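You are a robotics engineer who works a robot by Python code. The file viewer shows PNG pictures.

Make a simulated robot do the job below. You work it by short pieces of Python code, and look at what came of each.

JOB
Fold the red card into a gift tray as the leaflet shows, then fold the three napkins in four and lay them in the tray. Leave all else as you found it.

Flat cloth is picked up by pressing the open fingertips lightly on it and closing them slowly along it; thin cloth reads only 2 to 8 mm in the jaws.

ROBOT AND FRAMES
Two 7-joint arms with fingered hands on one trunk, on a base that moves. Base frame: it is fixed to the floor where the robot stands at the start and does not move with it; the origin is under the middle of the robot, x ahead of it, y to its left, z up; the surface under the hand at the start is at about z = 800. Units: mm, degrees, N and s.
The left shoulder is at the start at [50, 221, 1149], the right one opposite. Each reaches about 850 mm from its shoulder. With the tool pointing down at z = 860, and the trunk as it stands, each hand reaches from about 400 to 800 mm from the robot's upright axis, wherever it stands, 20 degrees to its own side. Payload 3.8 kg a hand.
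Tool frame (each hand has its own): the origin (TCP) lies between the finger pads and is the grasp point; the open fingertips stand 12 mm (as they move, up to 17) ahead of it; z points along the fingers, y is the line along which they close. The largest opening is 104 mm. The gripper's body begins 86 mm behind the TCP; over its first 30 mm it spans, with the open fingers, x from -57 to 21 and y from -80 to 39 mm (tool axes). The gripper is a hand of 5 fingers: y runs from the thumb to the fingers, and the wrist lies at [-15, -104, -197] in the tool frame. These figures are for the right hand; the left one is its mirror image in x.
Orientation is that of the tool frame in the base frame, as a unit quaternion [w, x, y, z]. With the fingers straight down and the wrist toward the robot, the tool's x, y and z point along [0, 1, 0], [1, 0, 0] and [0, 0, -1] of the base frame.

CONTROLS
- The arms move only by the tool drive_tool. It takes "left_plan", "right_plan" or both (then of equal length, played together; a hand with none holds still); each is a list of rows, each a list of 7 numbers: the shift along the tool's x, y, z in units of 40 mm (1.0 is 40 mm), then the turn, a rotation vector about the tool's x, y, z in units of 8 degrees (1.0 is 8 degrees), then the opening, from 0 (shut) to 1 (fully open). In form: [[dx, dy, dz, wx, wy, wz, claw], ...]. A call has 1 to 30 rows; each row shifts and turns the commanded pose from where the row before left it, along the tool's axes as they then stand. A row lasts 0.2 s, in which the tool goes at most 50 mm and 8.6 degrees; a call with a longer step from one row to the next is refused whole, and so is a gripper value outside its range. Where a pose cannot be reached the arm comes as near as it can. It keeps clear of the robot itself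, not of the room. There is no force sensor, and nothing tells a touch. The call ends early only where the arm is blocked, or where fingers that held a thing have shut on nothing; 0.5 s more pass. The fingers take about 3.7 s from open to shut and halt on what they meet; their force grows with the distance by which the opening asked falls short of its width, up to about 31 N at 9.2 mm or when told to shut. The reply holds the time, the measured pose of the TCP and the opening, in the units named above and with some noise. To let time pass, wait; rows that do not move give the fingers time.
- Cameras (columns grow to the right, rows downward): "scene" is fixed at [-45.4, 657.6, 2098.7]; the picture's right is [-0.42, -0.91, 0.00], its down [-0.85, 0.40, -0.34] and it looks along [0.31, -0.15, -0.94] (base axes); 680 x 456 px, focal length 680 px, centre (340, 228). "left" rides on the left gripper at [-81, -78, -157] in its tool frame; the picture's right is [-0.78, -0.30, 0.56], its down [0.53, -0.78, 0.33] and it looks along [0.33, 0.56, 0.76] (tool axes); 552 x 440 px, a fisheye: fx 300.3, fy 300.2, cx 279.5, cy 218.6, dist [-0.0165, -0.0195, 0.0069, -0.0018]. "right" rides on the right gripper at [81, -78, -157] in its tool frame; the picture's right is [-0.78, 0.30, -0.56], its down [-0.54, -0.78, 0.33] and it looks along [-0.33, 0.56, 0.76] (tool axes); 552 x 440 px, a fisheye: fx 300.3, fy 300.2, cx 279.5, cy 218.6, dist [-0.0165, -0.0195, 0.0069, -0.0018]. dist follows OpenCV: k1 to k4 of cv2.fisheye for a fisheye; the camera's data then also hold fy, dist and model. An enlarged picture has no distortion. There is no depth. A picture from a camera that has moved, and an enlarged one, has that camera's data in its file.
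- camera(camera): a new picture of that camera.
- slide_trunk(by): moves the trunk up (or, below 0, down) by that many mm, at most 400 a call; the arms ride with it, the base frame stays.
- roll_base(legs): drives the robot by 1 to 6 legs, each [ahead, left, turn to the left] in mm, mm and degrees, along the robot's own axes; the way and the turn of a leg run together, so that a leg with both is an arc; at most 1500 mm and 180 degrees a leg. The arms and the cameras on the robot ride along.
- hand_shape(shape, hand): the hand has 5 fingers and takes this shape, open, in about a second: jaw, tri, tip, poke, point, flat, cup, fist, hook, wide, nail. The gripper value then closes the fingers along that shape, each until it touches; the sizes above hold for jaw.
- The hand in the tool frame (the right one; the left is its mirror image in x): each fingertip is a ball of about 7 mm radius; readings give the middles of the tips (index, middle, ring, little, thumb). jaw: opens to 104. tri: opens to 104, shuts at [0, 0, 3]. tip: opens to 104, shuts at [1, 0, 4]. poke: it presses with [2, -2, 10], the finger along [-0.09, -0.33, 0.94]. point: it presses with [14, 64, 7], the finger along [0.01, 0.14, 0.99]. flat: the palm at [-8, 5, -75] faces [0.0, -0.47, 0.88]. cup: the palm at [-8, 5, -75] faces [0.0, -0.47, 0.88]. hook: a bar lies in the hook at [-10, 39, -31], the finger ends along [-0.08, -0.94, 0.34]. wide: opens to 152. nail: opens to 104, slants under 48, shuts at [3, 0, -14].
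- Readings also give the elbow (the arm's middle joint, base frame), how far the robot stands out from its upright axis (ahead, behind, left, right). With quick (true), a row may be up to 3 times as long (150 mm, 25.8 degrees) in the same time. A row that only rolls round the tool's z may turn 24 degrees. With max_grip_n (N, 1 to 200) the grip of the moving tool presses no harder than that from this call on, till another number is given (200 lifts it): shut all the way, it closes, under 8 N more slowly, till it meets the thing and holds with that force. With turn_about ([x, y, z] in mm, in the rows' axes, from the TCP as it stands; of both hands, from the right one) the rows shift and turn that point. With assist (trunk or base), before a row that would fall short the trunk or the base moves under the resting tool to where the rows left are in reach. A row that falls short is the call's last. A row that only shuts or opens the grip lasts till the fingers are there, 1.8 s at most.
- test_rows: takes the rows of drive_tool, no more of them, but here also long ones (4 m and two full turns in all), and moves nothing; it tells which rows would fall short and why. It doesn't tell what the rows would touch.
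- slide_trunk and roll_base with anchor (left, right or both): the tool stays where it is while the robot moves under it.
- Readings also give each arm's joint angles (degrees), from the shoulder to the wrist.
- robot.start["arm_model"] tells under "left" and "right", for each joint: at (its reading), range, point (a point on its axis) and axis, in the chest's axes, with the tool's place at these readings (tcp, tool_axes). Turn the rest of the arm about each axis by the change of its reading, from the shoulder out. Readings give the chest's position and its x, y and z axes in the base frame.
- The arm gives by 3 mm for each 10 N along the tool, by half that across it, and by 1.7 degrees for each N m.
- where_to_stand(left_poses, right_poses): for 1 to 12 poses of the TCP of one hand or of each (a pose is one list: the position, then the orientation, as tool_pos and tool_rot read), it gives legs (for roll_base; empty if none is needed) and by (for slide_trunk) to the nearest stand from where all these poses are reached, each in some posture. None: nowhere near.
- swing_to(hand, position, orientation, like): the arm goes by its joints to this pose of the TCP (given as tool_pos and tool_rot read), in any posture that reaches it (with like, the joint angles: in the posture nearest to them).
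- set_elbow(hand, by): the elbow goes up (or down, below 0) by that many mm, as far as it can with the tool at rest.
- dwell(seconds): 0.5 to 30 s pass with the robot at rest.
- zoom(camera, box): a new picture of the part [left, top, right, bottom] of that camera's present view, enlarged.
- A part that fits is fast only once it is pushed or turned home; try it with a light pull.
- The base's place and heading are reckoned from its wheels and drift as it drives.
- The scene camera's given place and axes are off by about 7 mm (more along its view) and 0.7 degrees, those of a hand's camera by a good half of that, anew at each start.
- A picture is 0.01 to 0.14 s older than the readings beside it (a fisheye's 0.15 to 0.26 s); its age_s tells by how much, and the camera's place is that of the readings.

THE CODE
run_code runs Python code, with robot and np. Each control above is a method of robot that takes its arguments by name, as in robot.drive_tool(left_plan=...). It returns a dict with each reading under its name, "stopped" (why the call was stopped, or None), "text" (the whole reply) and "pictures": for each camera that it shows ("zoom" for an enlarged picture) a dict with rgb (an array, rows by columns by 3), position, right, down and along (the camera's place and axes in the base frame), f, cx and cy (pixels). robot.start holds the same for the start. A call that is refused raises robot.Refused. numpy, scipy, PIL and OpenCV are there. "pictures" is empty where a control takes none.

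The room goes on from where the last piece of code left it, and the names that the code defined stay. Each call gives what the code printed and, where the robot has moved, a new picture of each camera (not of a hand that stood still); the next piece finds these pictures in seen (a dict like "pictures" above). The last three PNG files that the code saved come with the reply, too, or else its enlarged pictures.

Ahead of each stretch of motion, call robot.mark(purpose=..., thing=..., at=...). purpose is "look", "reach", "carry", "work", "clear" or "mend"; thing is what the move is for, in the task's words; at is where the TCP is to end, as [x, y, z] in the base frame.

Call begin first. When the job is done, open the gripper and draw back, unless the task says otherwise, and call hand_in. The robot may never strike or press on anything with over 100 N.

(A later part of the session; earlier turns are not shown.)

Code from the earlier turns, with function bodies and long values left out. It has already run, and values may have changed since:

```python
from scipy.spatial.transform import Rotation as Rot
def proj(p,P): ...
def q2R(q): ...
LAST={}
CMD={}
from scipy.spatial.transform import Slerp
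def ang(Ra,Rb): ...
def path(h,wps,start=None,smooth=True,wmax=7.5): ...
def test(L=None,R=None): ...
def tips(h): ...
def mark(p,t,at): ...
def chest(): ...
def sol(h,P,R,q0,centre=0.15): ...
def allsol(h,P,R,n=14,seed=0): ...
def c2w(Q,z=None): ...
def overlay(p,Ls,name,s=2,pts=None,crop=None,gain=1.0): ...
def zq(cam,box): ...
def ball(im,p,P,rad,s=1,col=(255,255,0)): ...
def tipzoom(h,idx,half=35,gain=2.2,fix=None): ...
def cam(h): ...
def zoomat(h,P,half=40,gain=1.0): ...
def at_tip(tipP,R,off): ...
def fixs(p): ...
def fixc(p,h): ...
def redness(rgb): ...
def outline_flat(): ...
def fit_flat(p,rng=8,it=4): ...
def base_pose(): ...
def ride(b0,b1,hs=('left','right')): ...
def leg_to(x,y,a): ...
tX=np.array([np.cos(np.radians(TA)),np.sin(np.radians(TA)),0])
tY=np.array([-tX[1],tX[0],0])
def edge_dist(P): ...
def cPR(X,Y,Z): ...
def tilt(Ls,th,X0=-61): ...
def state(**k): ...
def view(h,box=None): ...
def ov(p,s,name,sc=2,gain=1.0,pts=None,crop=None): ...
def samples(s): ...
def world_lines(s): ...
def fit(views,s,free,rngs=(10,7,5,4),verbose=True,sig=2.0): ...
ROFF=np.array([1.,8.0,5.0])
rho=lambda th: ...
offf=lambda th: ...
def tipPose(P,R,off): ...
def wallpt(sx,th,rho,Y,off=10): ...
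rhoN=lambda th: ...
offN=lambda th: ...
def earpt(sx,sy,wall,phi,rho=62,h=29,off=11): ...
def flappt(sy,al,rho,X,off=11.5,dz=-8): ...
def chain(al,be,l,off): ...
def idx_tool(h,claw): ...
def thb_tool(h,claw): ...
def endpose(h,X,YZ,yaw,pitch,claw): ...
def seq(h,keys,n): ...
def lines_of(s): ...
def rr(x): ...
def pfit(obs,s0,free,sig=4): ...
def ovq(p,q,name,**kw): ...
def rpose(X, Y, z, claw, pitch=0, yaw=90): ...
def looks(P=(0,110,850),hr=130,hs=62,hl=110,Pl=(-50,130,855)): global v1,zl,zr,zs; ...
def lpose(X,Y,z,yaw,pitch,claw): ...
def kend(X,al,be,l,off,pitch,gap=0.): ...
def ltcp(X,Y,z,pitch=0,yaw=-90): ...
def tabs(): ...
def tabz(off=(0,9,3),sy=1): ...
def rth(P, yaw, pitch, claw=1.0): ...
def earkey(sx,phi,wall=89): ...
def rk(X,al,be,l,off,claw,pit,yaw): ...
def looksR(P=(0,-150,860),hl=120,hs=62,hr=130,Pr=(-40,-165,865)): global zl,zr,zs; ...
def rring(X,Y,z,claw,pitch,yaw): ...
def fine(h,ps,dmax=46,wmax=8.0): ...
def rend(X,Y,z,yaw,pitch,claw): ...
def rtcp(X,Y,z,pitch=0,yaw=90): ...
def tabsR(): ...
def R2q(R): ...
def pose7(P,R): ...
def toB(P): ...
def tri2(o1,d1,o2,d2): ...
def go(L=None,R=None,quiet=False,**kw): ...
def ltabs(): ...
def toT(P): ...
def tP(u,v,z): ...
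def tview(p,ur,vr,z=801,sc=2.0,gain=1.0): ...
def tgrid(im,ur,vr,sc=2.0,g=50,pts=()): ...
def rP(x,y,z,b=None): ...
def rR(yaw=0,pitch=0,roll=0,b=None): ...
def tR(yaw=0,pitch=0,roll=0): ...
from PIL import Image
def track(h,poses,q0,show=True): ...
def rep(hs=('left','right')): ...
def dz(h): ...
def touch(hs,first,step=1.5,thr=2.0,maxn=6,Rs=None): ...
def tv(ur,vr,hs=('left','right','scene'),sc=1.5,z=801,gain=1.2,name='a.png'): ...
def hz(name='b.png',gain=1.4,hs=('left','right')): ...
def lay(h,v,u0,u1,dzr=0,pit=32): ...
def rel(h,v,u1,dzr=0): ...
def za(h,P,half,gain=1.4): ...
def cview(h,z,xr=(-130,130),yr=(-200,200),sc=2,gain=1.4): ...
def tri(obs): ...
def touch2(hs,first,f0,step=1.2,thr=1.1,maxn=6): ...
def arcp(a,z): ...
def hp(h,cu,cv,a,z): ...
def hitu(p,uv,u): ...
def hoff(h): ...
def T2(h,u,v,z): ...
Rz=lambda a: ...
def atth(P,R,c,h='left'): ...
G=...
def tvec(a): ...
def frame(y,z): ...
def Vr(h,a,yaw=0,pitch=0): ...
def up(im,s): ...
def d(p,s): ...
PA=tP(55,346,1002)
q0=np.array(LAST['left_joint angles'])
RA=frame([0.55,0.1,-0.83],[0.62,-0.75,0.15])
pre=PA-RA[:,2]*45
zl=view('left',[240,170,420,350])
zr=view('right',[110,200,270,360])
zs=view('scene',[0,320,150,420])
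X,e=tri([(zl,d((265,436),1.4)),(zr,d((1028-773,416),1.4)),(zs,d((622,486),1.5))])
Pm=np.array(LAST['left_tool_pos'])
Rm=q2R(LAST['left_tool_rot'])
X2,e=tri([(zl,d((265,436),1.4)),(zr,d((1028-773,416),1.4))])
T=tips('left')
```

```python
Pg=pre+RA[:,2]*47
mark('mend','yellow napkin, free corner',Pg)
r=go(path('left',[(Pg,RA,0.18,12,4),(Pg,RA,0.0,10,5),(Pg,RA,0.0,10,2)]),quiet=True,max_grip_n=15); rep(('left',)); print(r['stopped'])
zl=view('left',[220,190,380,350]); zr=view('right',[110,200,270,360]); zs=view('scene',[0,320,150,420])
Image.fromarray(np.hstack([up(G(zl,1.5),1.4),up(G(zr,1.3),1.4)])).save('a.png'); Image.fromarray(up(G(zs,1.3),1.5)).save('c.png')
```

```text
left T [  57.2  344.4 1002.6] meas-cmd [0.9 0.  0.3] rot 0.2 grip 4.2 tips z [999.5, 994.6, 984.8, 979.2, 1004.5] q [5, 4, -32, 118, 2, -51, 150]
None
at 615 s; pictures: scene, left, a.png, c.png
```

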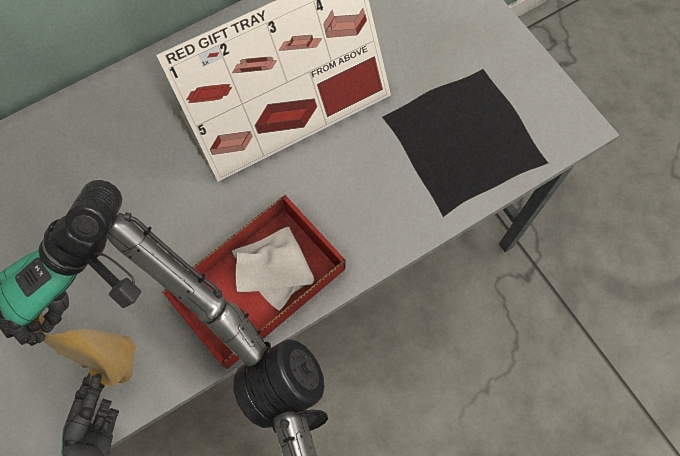

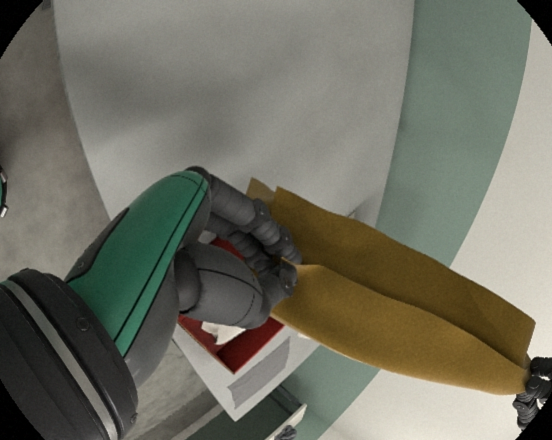

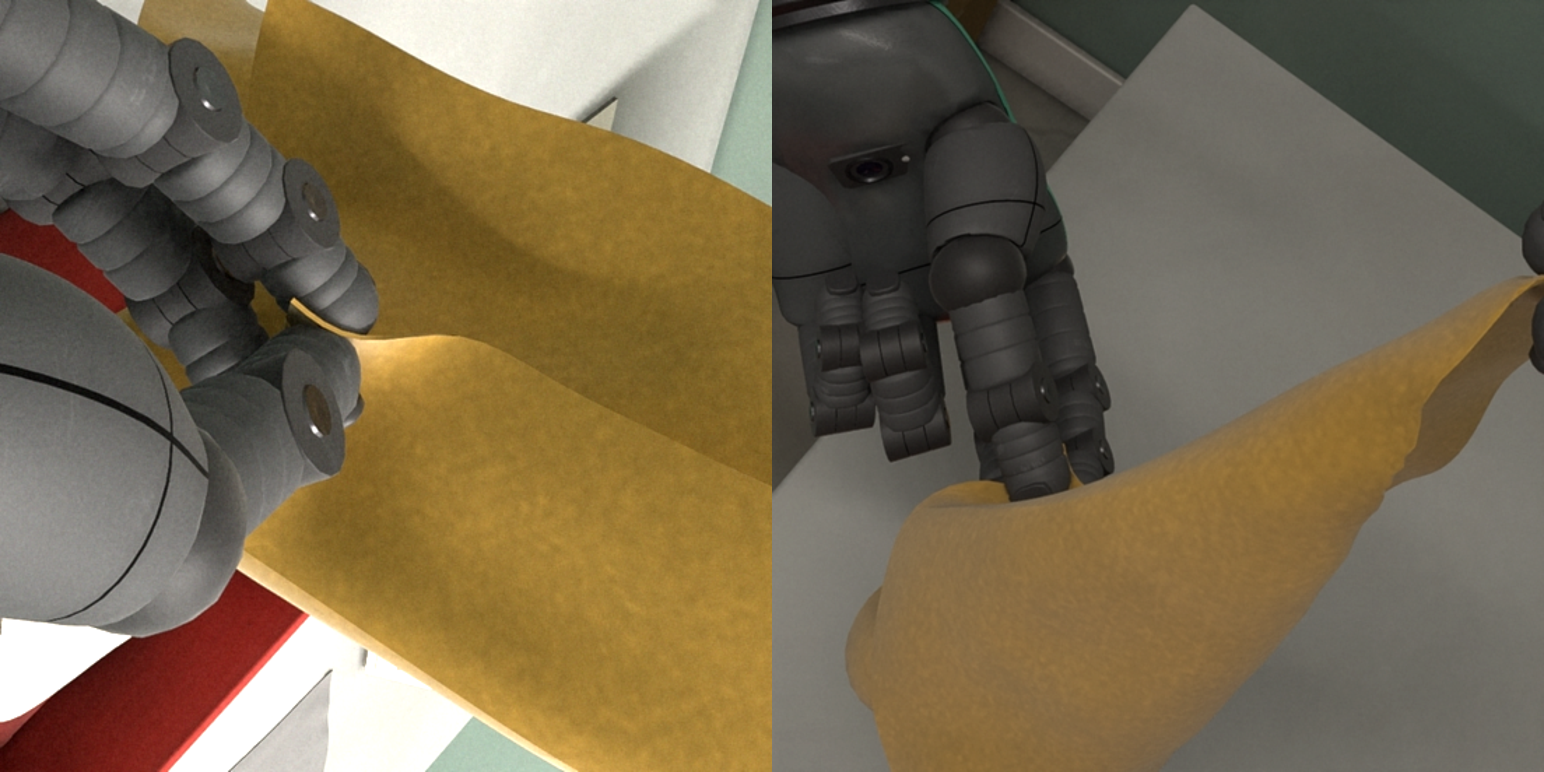

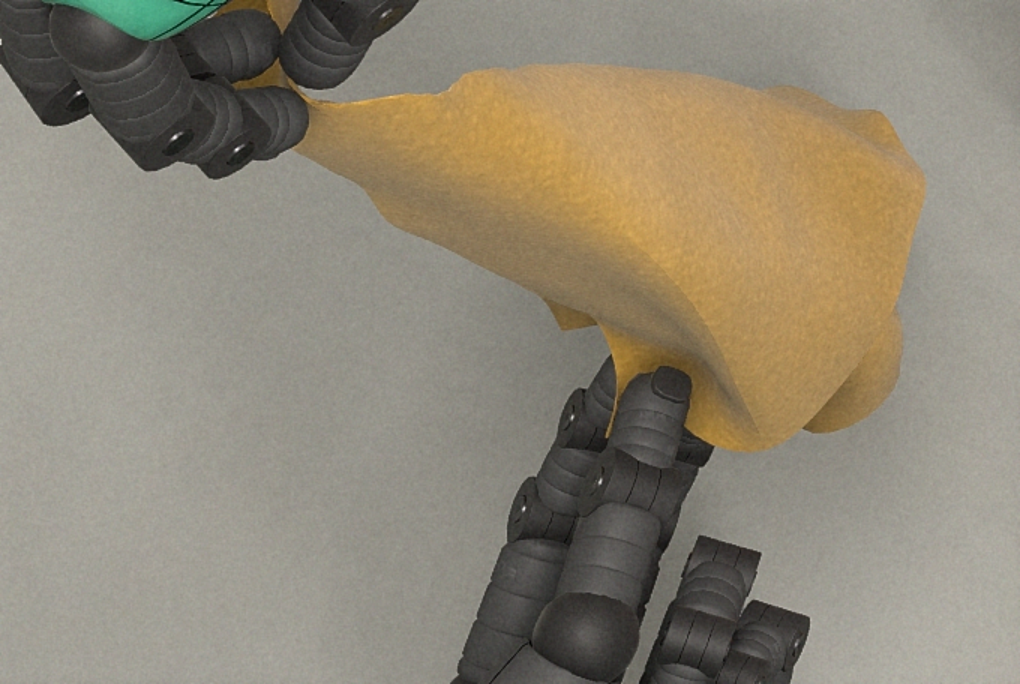

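```python
Pl0,Rl0=CMD['left']; Pr0,Rr0=CMD['right']
Pr0t=Pr0-ROFF
RL1=Vr('left',20,0,15); RR1=Vr('right',20,0,15)
mid0=(Pl0+Pr0t)/2; mid1=tP(90,420,1105)
d0=(Pl0-Pr0t); L0=np.linalg.norm(d0); d0/=L0; d1=tY.copy()
n=20; L=[];R=[]
sl=Slerp([0,1],Rot.from_matrix(np.array([Rl0,RL1]))); sr=Slerp([0,1],Rot.from_matrix(np.array([Rr0,RR1])))
om=np.arccos(d0@d1)
for t in np.arange(1,n+1)/n:
    s=t*t*(3-2*t)*0.5+t*0.5
    dd=(np.sin((1-s)*om)*d0+np.sin(s*om)*d1)/np.sin(om); Ls=L0-8*np.sin(np.pi*s)-3*s
    m=mid0+(mid1-mid0)*s
    L.append((m+dd*Ls/2,sl(s).as_matrix(),0.0)); R.append((m-dd*Ls/2+ROFF,sr(s).as_matrix(),0.0))
print(L0,ang(Rl0,RL1),ang(Rr0,RR1)); test(L,R)
ql=np.array(LAST['left_joint angles']); qr=np.array(LAST['right_joint angles'])
for (P,Rl,c),(Q,Rr,c) in list(zip(L,R))[1::2]:
    ql,e,m,el=sol('left',P,Rl,ql); qr,e2,m2,er=sol('right',Q,Rr,qr)
    cl=P+Rl@np.array([-81,-78,-157]); cr=Q+Rr@np.array([81,-78,-157])
    print(np.round(ql).astype(int),round(e),np.round(qr).astype(int),round(e2),'cams',round(np.linalg.norm(cl-cr)),'cl-Rtcp',round(np.linalg.norm(cl-Q)))
```

```text
192.73561029953495 118.97605024751569 91.39247764643063
test 20 rows: every row is in reach
left fingertips at the last pose, as now bent (base frame): [[266.0, 1113.0, 1106.0], [260.0, 1129.0, 1101.0], [231.0, 1164.0, 1155.0], [228.0, 1176.0, 1154.0], [255.0, 1119.0, 1105.0]]
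right fingertips at the last pose, as now bent (base frame): [[292.0, 952.0, 1111.0], [293.0, 936.0, 1105.0], [272.0, 893.0, 1160.0], [272.0, 881.0, 1159.0], [280.0, 942.0, 1108.0]]
[  1  -4 -25 120   6 -54 129] 0 [ 83  30 -47  70 109 -88 -47] 0 cams 368 cl-Rtcp 232
[  4   1 -23 122  11 -58 121] 0 [ 81  34 -47  77 108 -82 -39] 0 cams 356 cl-Rtcp 231
[  8   7 -21 123  16 -62 112] 0 [ 77  38 -45  84 103 -76 -29] 0 cams 337 cl-Rtcp 230
[ 13  15 -21 124  21 -66 104] 0 [ 73  43 -44  92  97 -70 -16] 0 cams 312 cl-Rtcp 230
[ 20  23 -22 124  27 -69  96] 0 [ 71  47 -45 100  90 -63  -1] 0 cams 282 cl-Rtcp 231
[ 28  33 -26 124  32 -70  89] 0 [ 70  51 -48 107  80 -58  16] 0 cams 248 cl-Rtcp 234
[ 38  42 -32 123  38 -69  83] 0 [ 71  53 -52 113  69 -57  34] 0 cams 213 cl-Rtcp 238
[ 49  49 -40 123  42 -68  77] 0 [ 72  54 -56 117  58 -59  51] 0 cams 181 cl-Rtcp 242
[ 58  53 -48 122  45 -67  71] 0 [ 73  53 -60 119  50 -63  64] 0 cams 155 cl-Rtcp 245
[ 65  55 -53 122  47 -66  66] 0 [ 75  51 -63 121  45 -67  73] 0 cams 137 cl-Rtcp 248
at 616 s; pictures: scene
```

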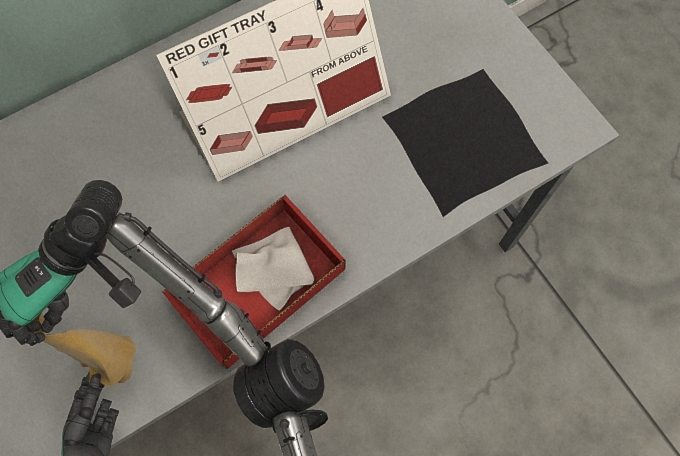

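```python
mid1=tP(140,420,1095); L=[];R=[]
RL1=Vr('left',15,0,20); RR1=Vr('right',15,0,20)
sl=Slerp([0,1],Rot.from_matrix(np.array([Rl0,RL1]))); sr=Slerp([0,1],Rot.from_matrix(np.array([Rr0,RR1])))
for t in np.arange(1,n+1)/n:
    s=t*t*(3-2*t)*0.4+t*0.6
    dd=(np.sin((1-s)*om)*d0+np.sin(s*om)*d1)/np.sin(om); Ls=L0-8*np.sin(np.pi*s)-3*s
    m=mid0+(mid1-mid0)*s
    L.append((m+dd*Ls/2,sl(s).as_matrix(),0.0)); R.append((m-dd*Ls/2+ROFF,sr(s).as_matrix(),0.0))
t=test(L,R)
if 'every row' in t['text']:
    mark('mend','yellow napkin, spread it',L[-1][0])
    r=go(L,R,quiet=True); print(r['stopped']); rep()
    pl=view('left'); pr=view('right')
    Image.fromarray(np.hstack([up(G(pl,1.3),1.5),up(G(pr,1.3),1.5)])).save('a.png')
```

```text
test 20 rows: every row is in reach
left fingertips at the last pose, as now bent (base frame): [[316.0, 1120.0, 1096.0], [309.0, 1137.0, 1091.0], [276.0, 1165.0, 1146.0], [273.0, 1178.0, 1147.0], [304.0, 1126.0, 1094.0]]
right fingertips at the last pose, as now bent (base frame): [[342.0, 959.0, 1101.0], [342.0, 942.0, 1097.0], [315.0, 905.0, 1151.0], [315.0, 892.0, 1151.0], [329.0, 950.0, 1097.0]]
None
left T [ 141.4  514.6 1094. ] meas-cmd [ 1.5 -0.1 -1. ] rot 0.4 grip 2.1 tips z [1095.2, 1091.4, 1146.1, 1147.3, 1094.9] q [59, 44, -47, 113, 35, -68, 57]
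right T [ 142.9  333.5 1098.3] meas-cmd [ 0.7  0.7 -1.7] rot 0.1 grip 6.3 tips z [1100.3, 1096.5, 1150.2, 1151.2, 1096.9] q [49, 27, -34, 112, 23, -78, 47]
at 620 s; pictures: scene, right, left, a.png
```

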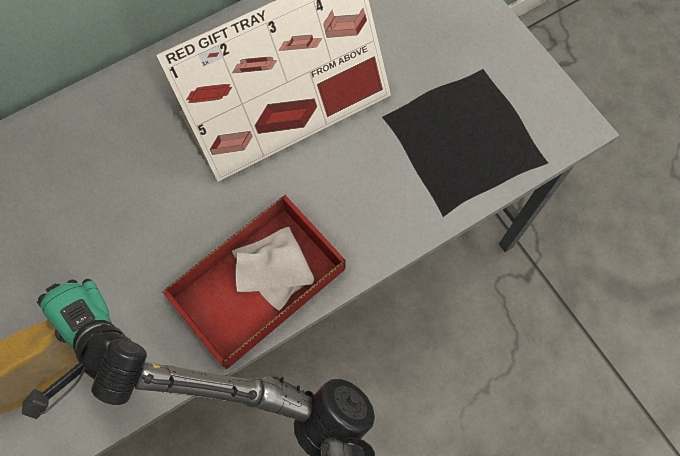

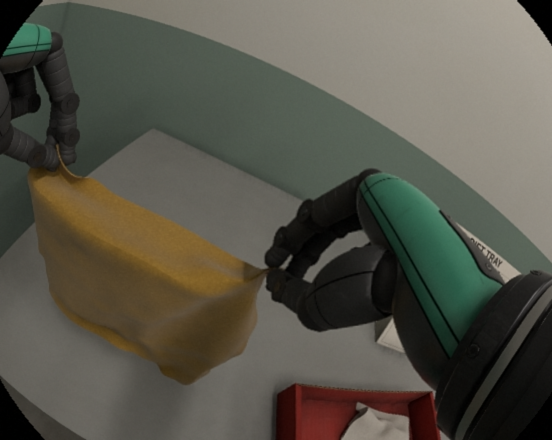

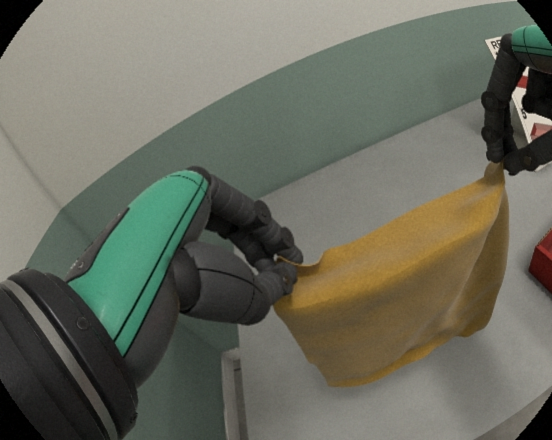

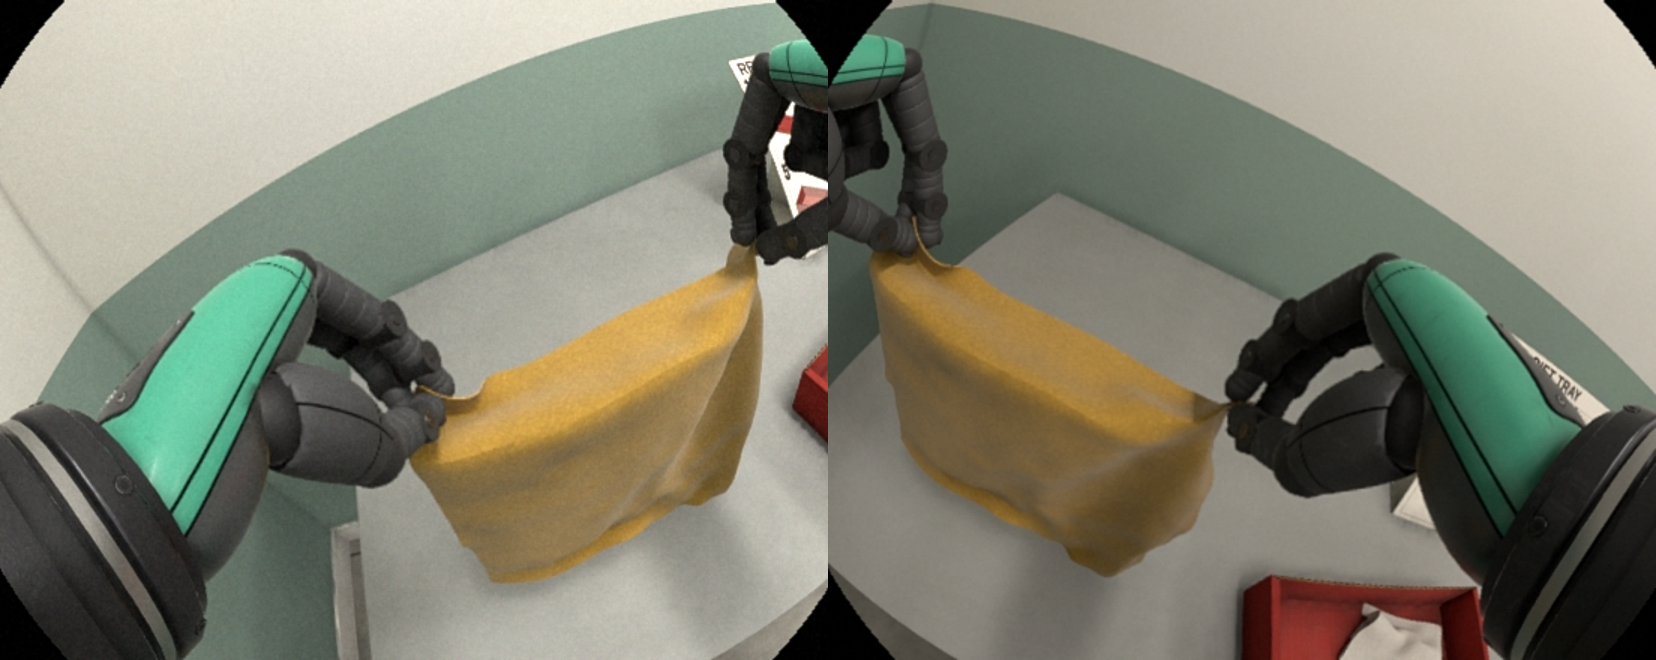

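```python
zl=view('left',[280,160,540,420]); zr=view('right',[10,140,280,410]); zs=view('scene',[0,300,150,420])
Image.fromarray(up(G(zl,1.4),1.8)).save('a.png'); Image.fromarray(up(G(zr,1.7),1.8)).save('b.png'); Image.fromarray(up(G(zs,1.3),1.5)).save('c.png')
```

```text
at 622 s; pictures: a.png, b.png, c.png
```

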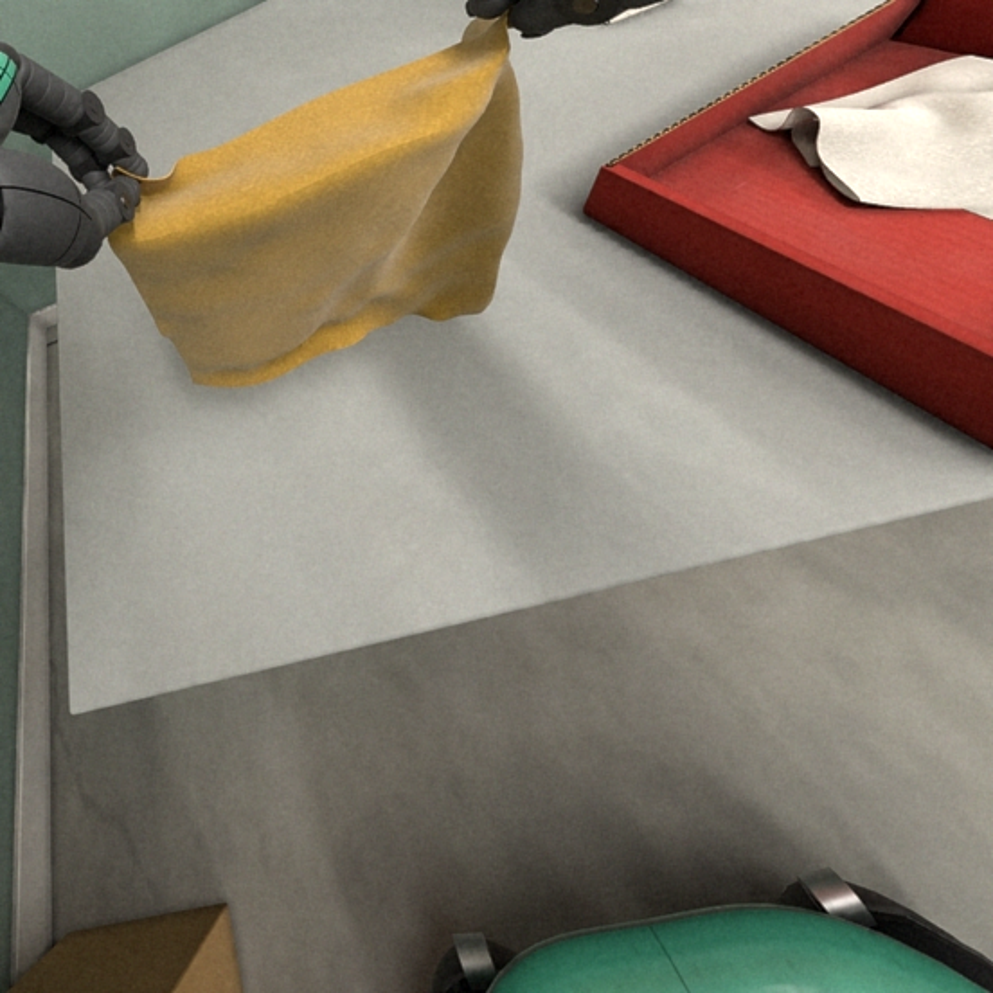

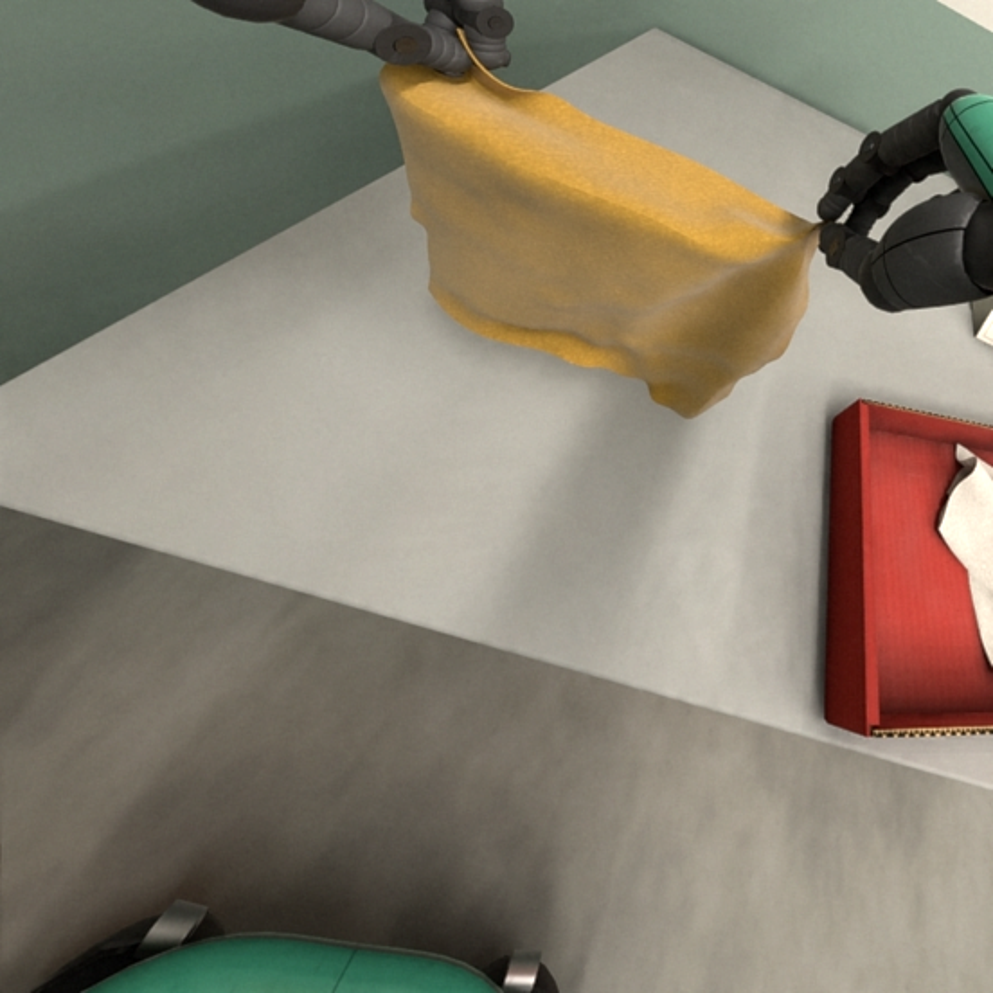

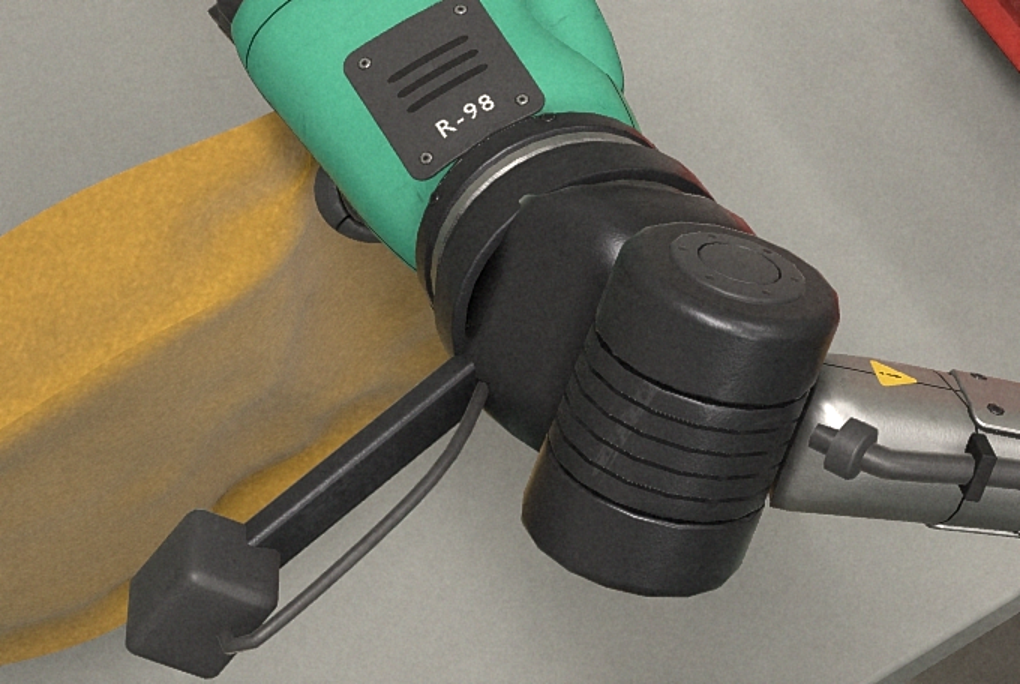

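```python
Cc,e=tri([(zl,d((193,382),1.8)),(zr,d((430,290),1.8))]); print('C',toT(Cc),e)
def both(wps,vl,vr):
    L=path('left',[(T2('left',u,vl,z),Vr('left',a,0,p),c,999,n) for u,z,p,a,c,n in wps])
    R=path('right',[(T2('right',u,vr,z),Vr('right',a,0,p),c,999,n) for u,z,p,a,c,n in wps])
    return L,R
wps=[(250,1090,25,15,0,4),(330,1062,30,15,0,4),(290,1000,35,15,0,3),(200,915,42,15,0,4),(110,855,50,15,0,4),(40,828,55,15,0,3),(-8,815,55,15,0,3)]
L,R=both(wps,515,325)
print(len(L),len(R)); t=test(L,R)
for h,pp in (('left',L),('right',R)):
    P,Rm,c=pp[-1]; s=1 if h=='left' else -1
    print(h,'wrist',toT(P+Rm@np.array([15*s,-104,-197])),'cam',toT(P+Rm@np.array([-81*s,-78,-157])),'tips',toT(P+np.array(LAST[h+'_fingertips'])@Rm.T))
```

```text
C [134.3 553.1 874.9] [1.5, 1.5]
25 25
test 25 rows: every row is in reach
left fingertips at the last pose, as now bent (base frame): [[166.0, 1098.0, 821.0], [162.0, 1116.0, 815.0], [103.0, 1140.0, 843.0], [100.0, 1153.0, 843.0], [158.0, 1105.0, 815.0]]
right fingertips at the last pose, as now bent (base frame): [[192.0, 938.0, 827.0], [195.0, 922.0, 822.0], [142.0, 881.0, 848.0], [142.0, 868.0, 847.0], [183.0, 931.0, 816.0]]
left wrist [-220.3  580.5  836.7] cam [-194.1  477.4  850.1] tips [[ -1.3 505.4 821.3]
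 [ -2.  523.7 816.1]
 [-56.9 556.7 844. ]
 [-59.7 569.5 843.5]
 [ -8.7 513.7 815.6]]
right wrist [-218.3  267.5  841.2] cam [-192.1  370.6  854.6] tips [[  1.6 342.  827.2]
 [  2.5 325.5 823.2]
 [-55.4 291.4 848.3]
 [-57.3 278.3 848.2]
 [ -7.7 334.8 816.7]]
at 622 s; pictures: scene
```

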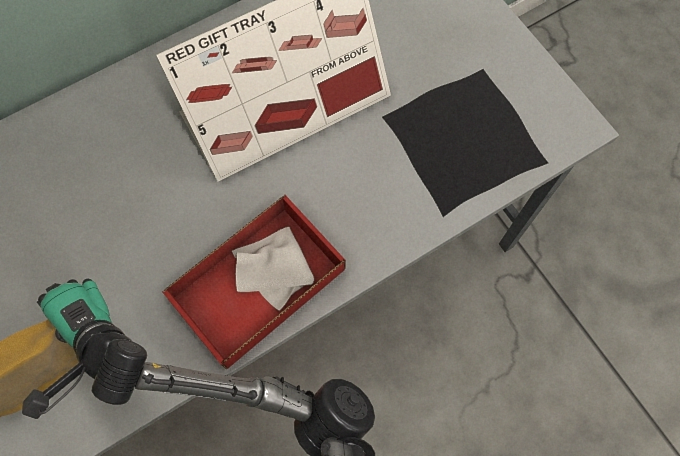

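```python
wps=[(250,1082,25,15,0,4),(330,1045,30,15,0,4),(285,990,35,15,0,3),(200,912,42,15,0,4),(110,855,50,15,0,4),(40,828,55,15,0,3),(-8,815,55,15,0,3)]
L,R=both(wps,515,325)
mark('mend','yellow napkin, lay it flat',L[-1][0])
r=go(L,R,quiet=True); print(r['stopped']); rep()
tv((-50,330),(230,630),sc=1.5)
```

```text
None
left T [ -8.1 514.2 814.7] meas-cmd [-0.  -0.8 -0.3] rot 0.4 grip 1.4 tips z [821.0, 815.7, 843.8, 843.3, 815.5] q [-12, 32, -36, 103, -109, -35, 137]
right T [ -6.4 333.6 818. ] meas-cmd [-0.5  0.6 -1.5] rot 0.3 grip 5.9 tips z [825.7, 820.8, 847.0, 846.9, 815.2] q [-13, 25, -36, 103, -112, -33, 133]
at 628 s; pictures: scene, right, left, a.png
```

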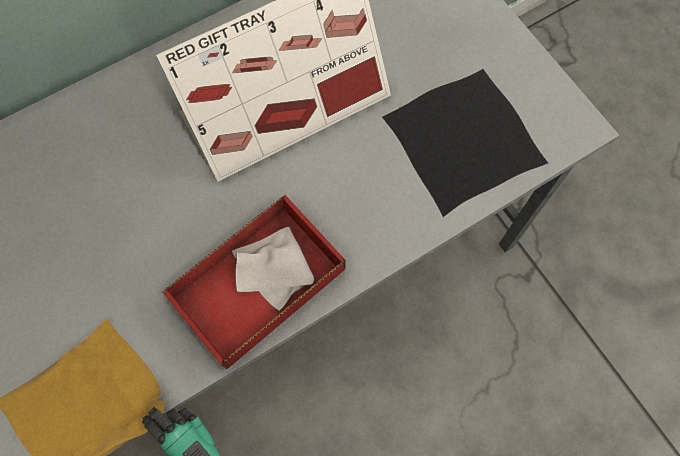

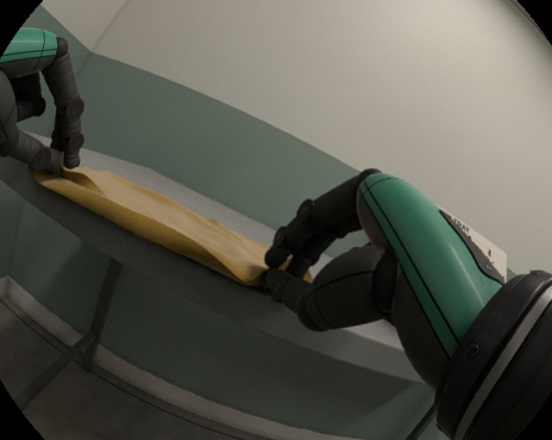

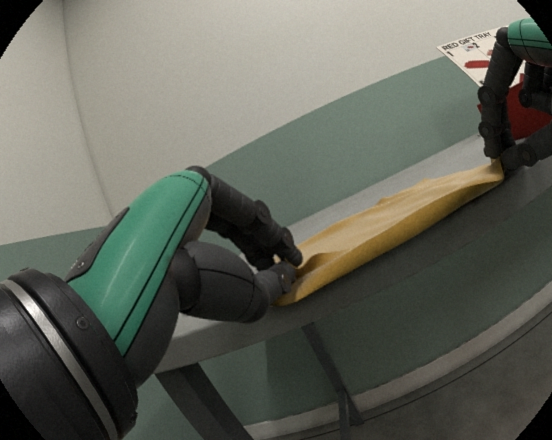

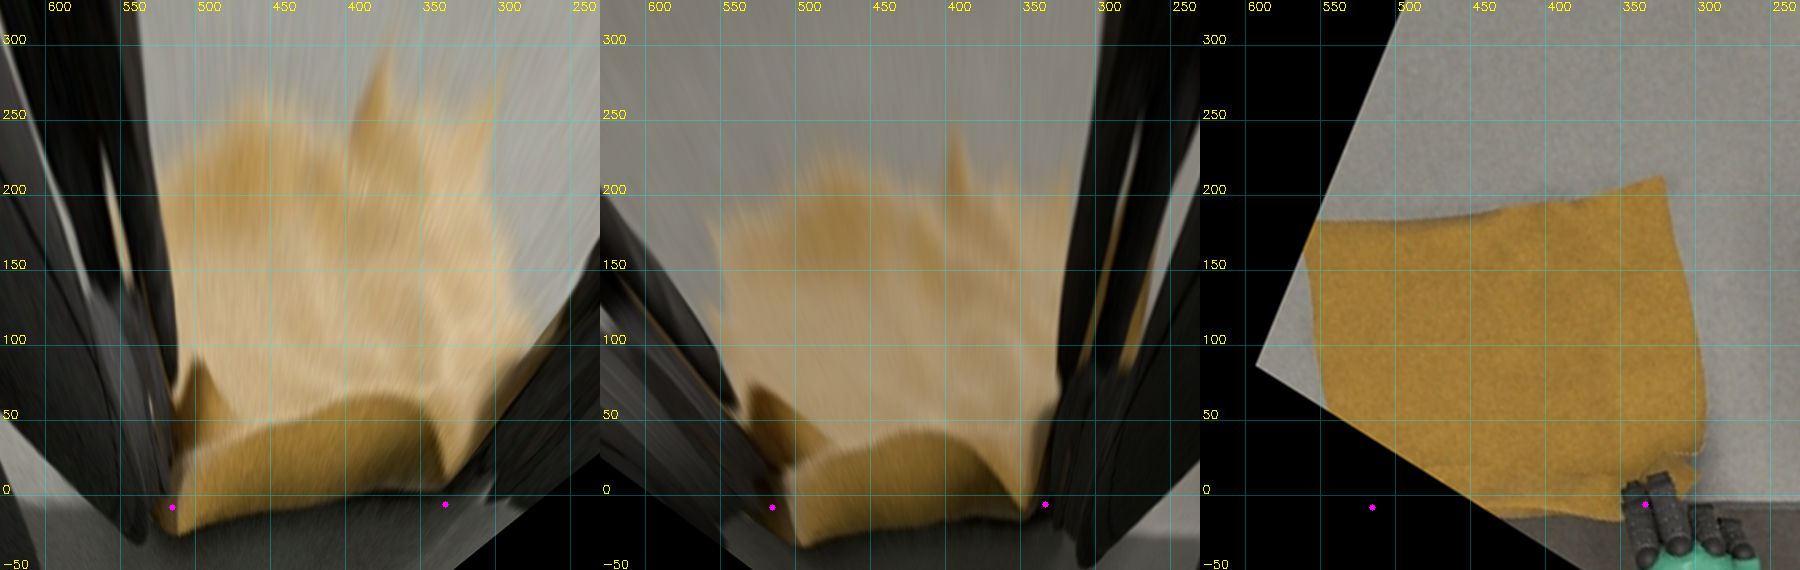

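```python
zl=view('left',[250,100,530,380]); zr=view('right',[10,80,330,400]); zs=view('scene',[0,310,210,450])
Image.fromarray(up(G(zl,1.6),1.8)).save('a.png'); Image.fromarray(up(G(zr,1.9),1.8)).save('b.png'); Image.fromarray(up(G(zs,1.4),1.7)).save('c.png')
```

```text
at 628 s; pictures: a.png, b.png, c.png
```

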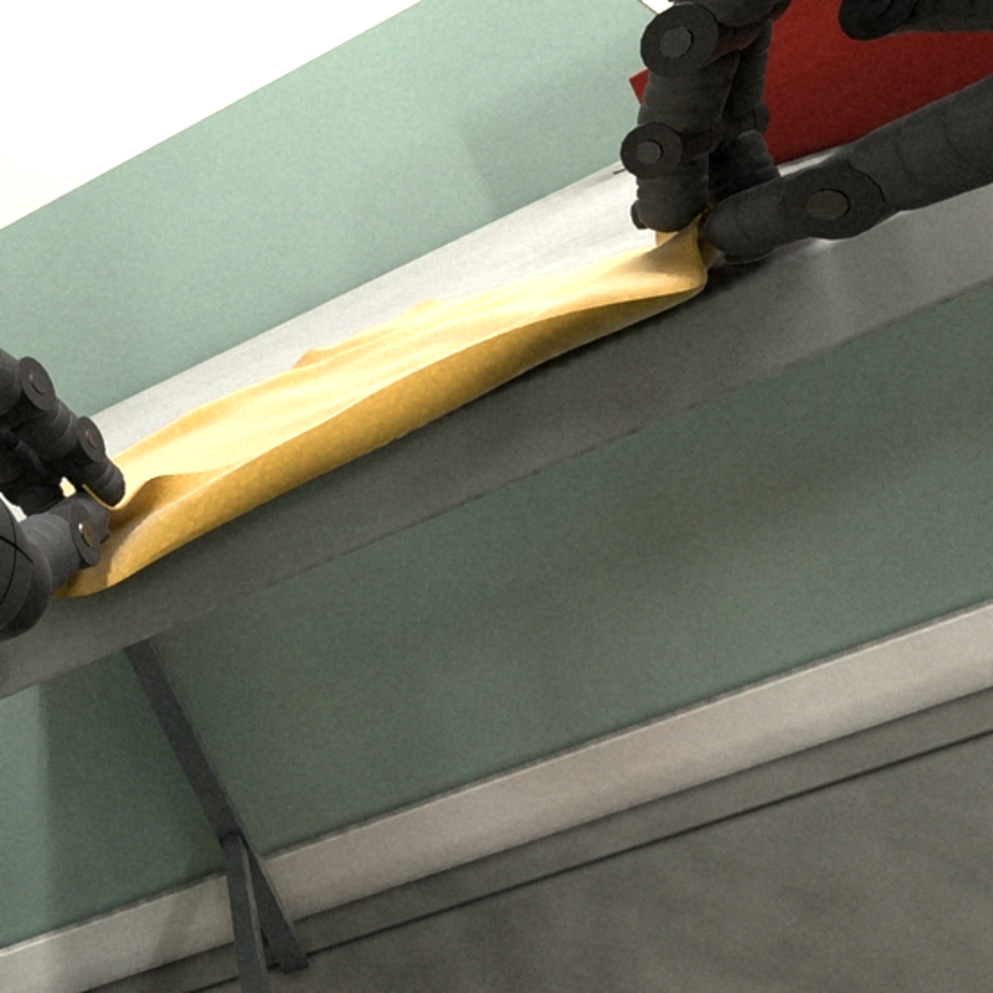

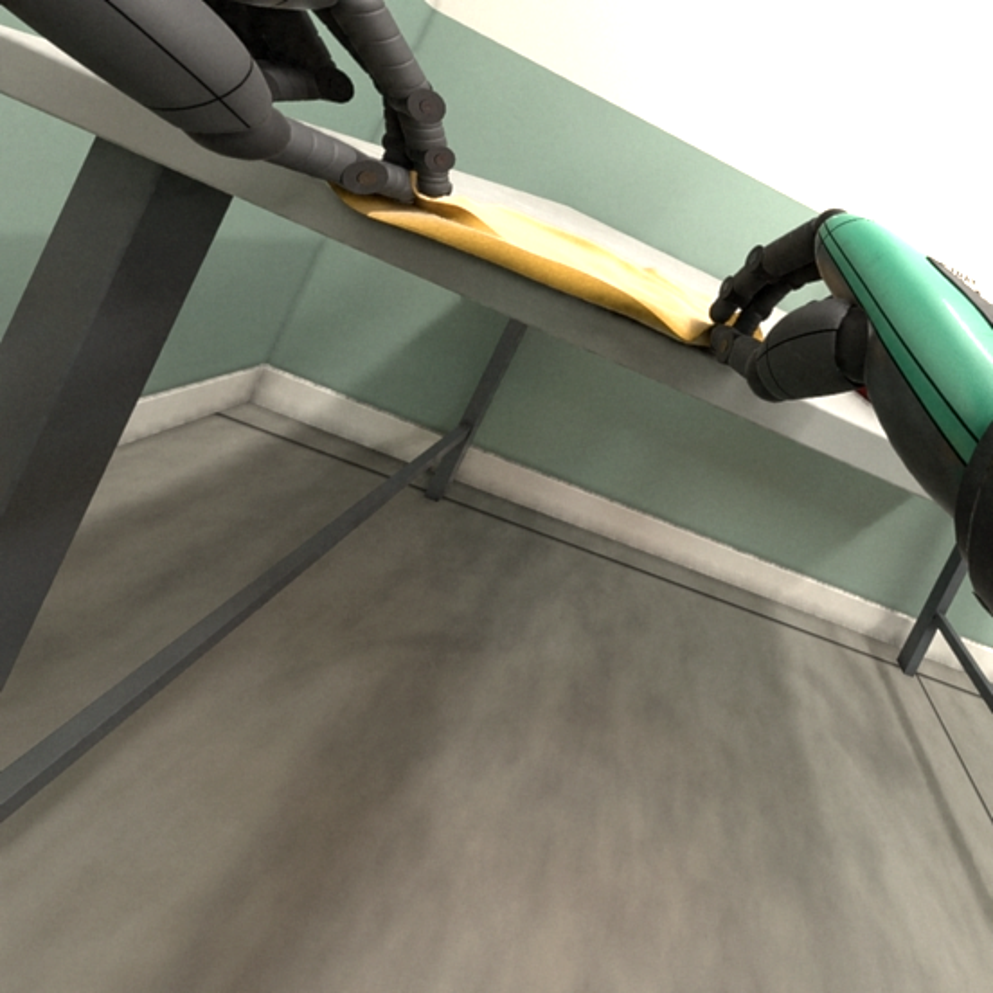

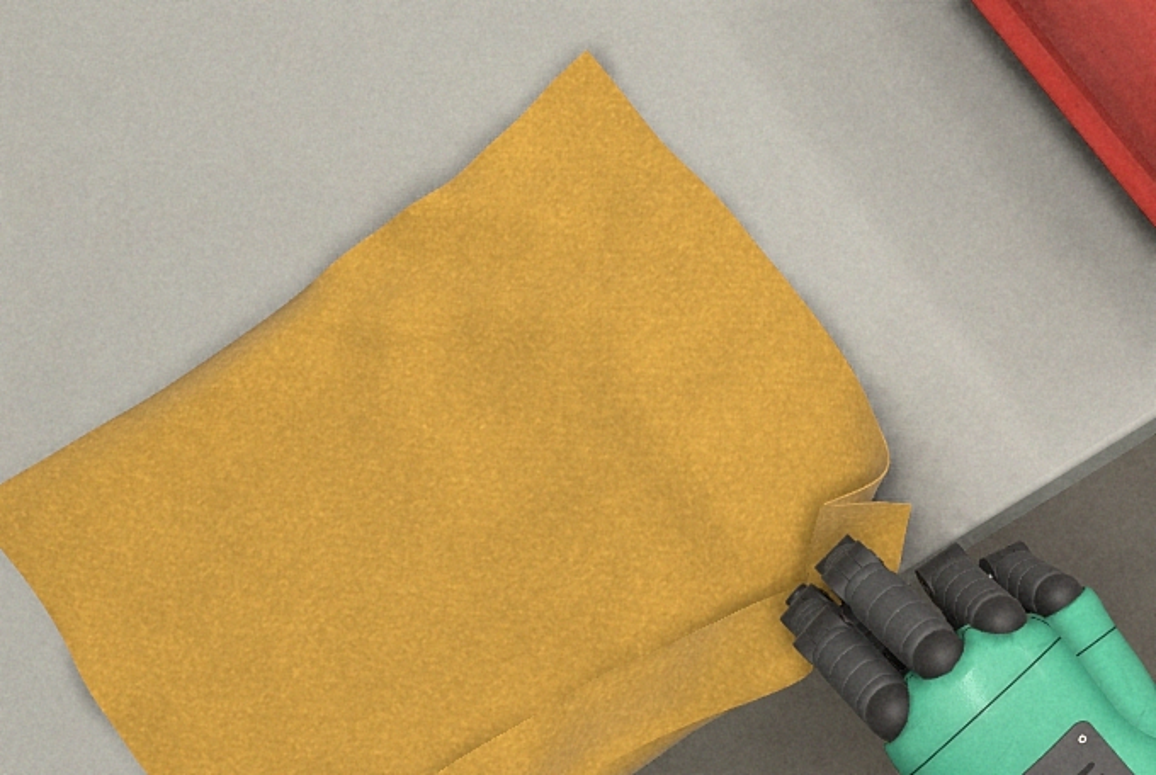

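```python
L,R=both([(-16,816,55,15,0.12,3),(-40,826,52,15,0.3,4),(-55,870,40,15,0.45,4)],515,325)
mark('clear','yellow napkin',L[-1][0])
r=go(L,R,quiet=True); print(r['stopped']); rep()
tv((-80,300),(230,630),sc=1.5)
zs=view('scene',[0,310,210,450]); Image.fromarray(up(G(zs,1.4),1.7)).save('c.png')
```

```text
None
left T [-53.8 513.8 870.3] meas-cmd [ 1.4 -1.   0.3] rot 0.2 grip 44.1 tips z [888.6, 884.7, 902.2, 903.3, 847.7] q [-26, 34, -26, 129, -58, -28, 86]
right T [-52.6 333.4 873.6] meas-cmd [ 0.4  0.5 -0.9] rot 0.2 grip 45.8 tips z [891.3, 887.9, 905.7, 906.9, 851.1] q [-27, 23, -26, 128, -55, -26, 73]
at 631 s; pictures: scene, right, left, a.png, c.png
```

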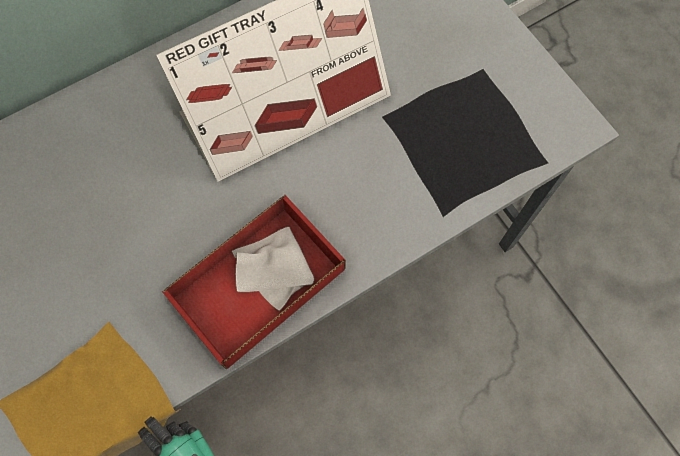

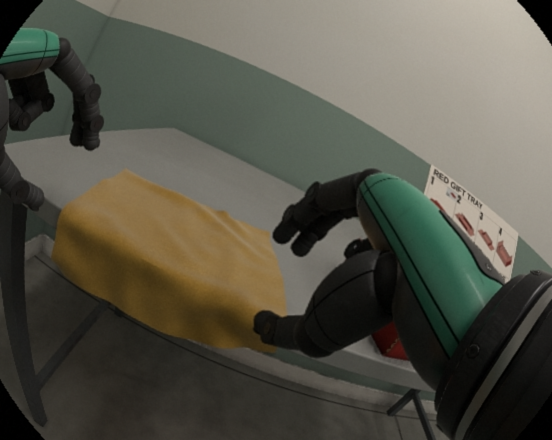

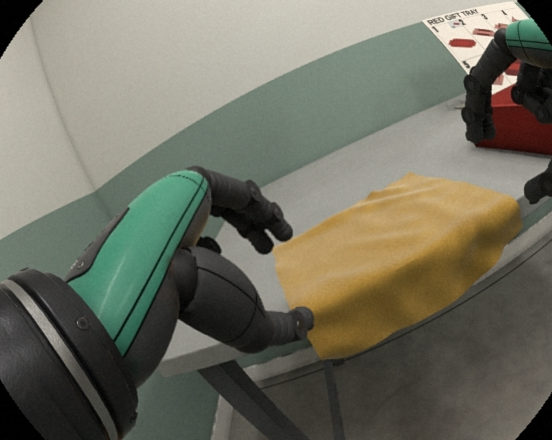

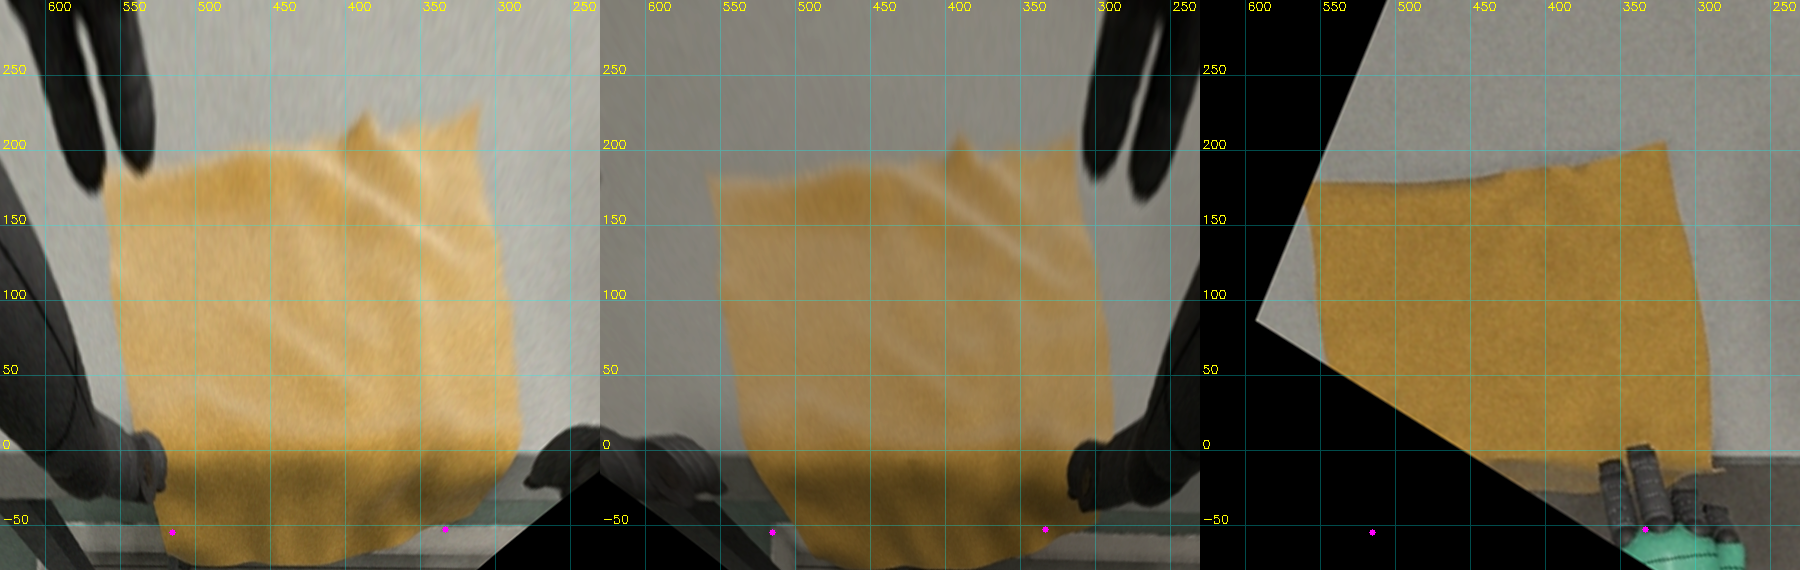

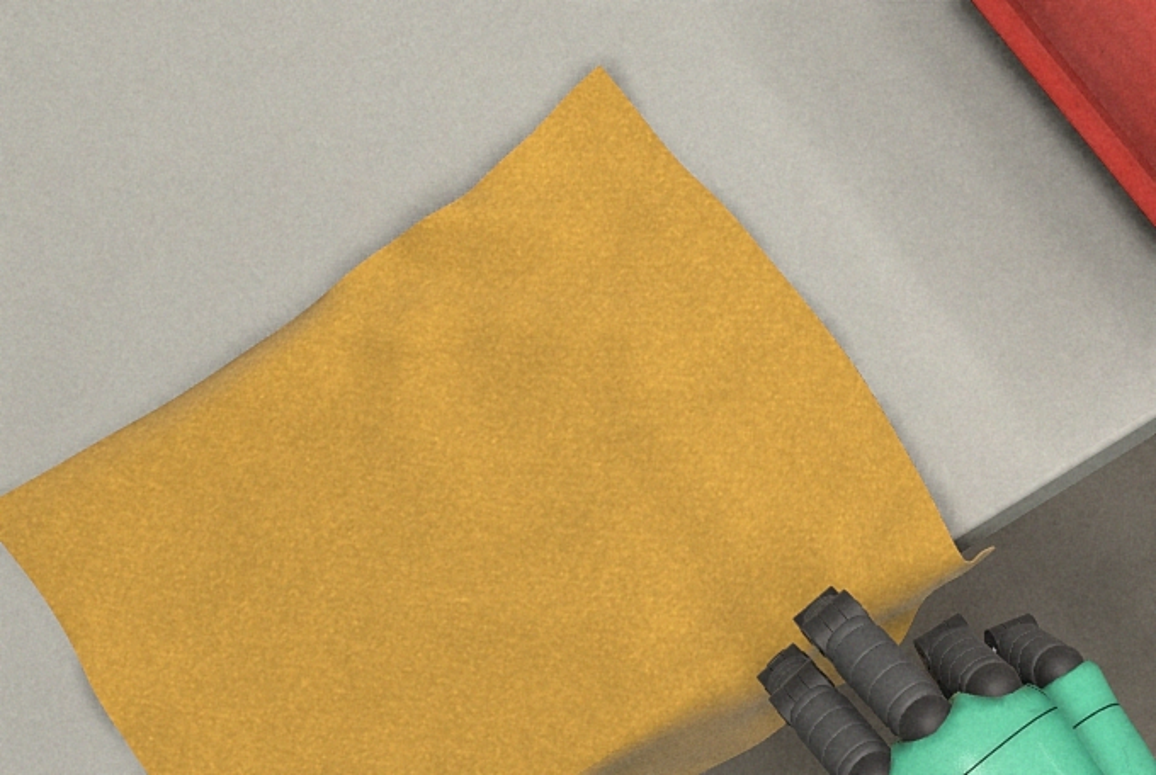

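```python
zl=view('left',[270,130,430,290]); zr=view('right',[110,130,290,310]); zs=view('scene',[0,315,120,395])
Image.fromarray(np.hstack([up(G(zl,1.3),1.6),up(G(zr,1.6),1.6)])).save('a.png'); Image.fromarray(up(G(zs,1.4),1.7)).save('c.png')
pl=view('left'); pr=view('right')
Image.fromarray(np.hstack([up(G(pl,1.3)[140:400,250:552],3),up(G(pr,1.6)[140:400,20:322],3)])).save('b.png')
```

```text
at 632 s; pictures: a.png, c.png, b.png
```

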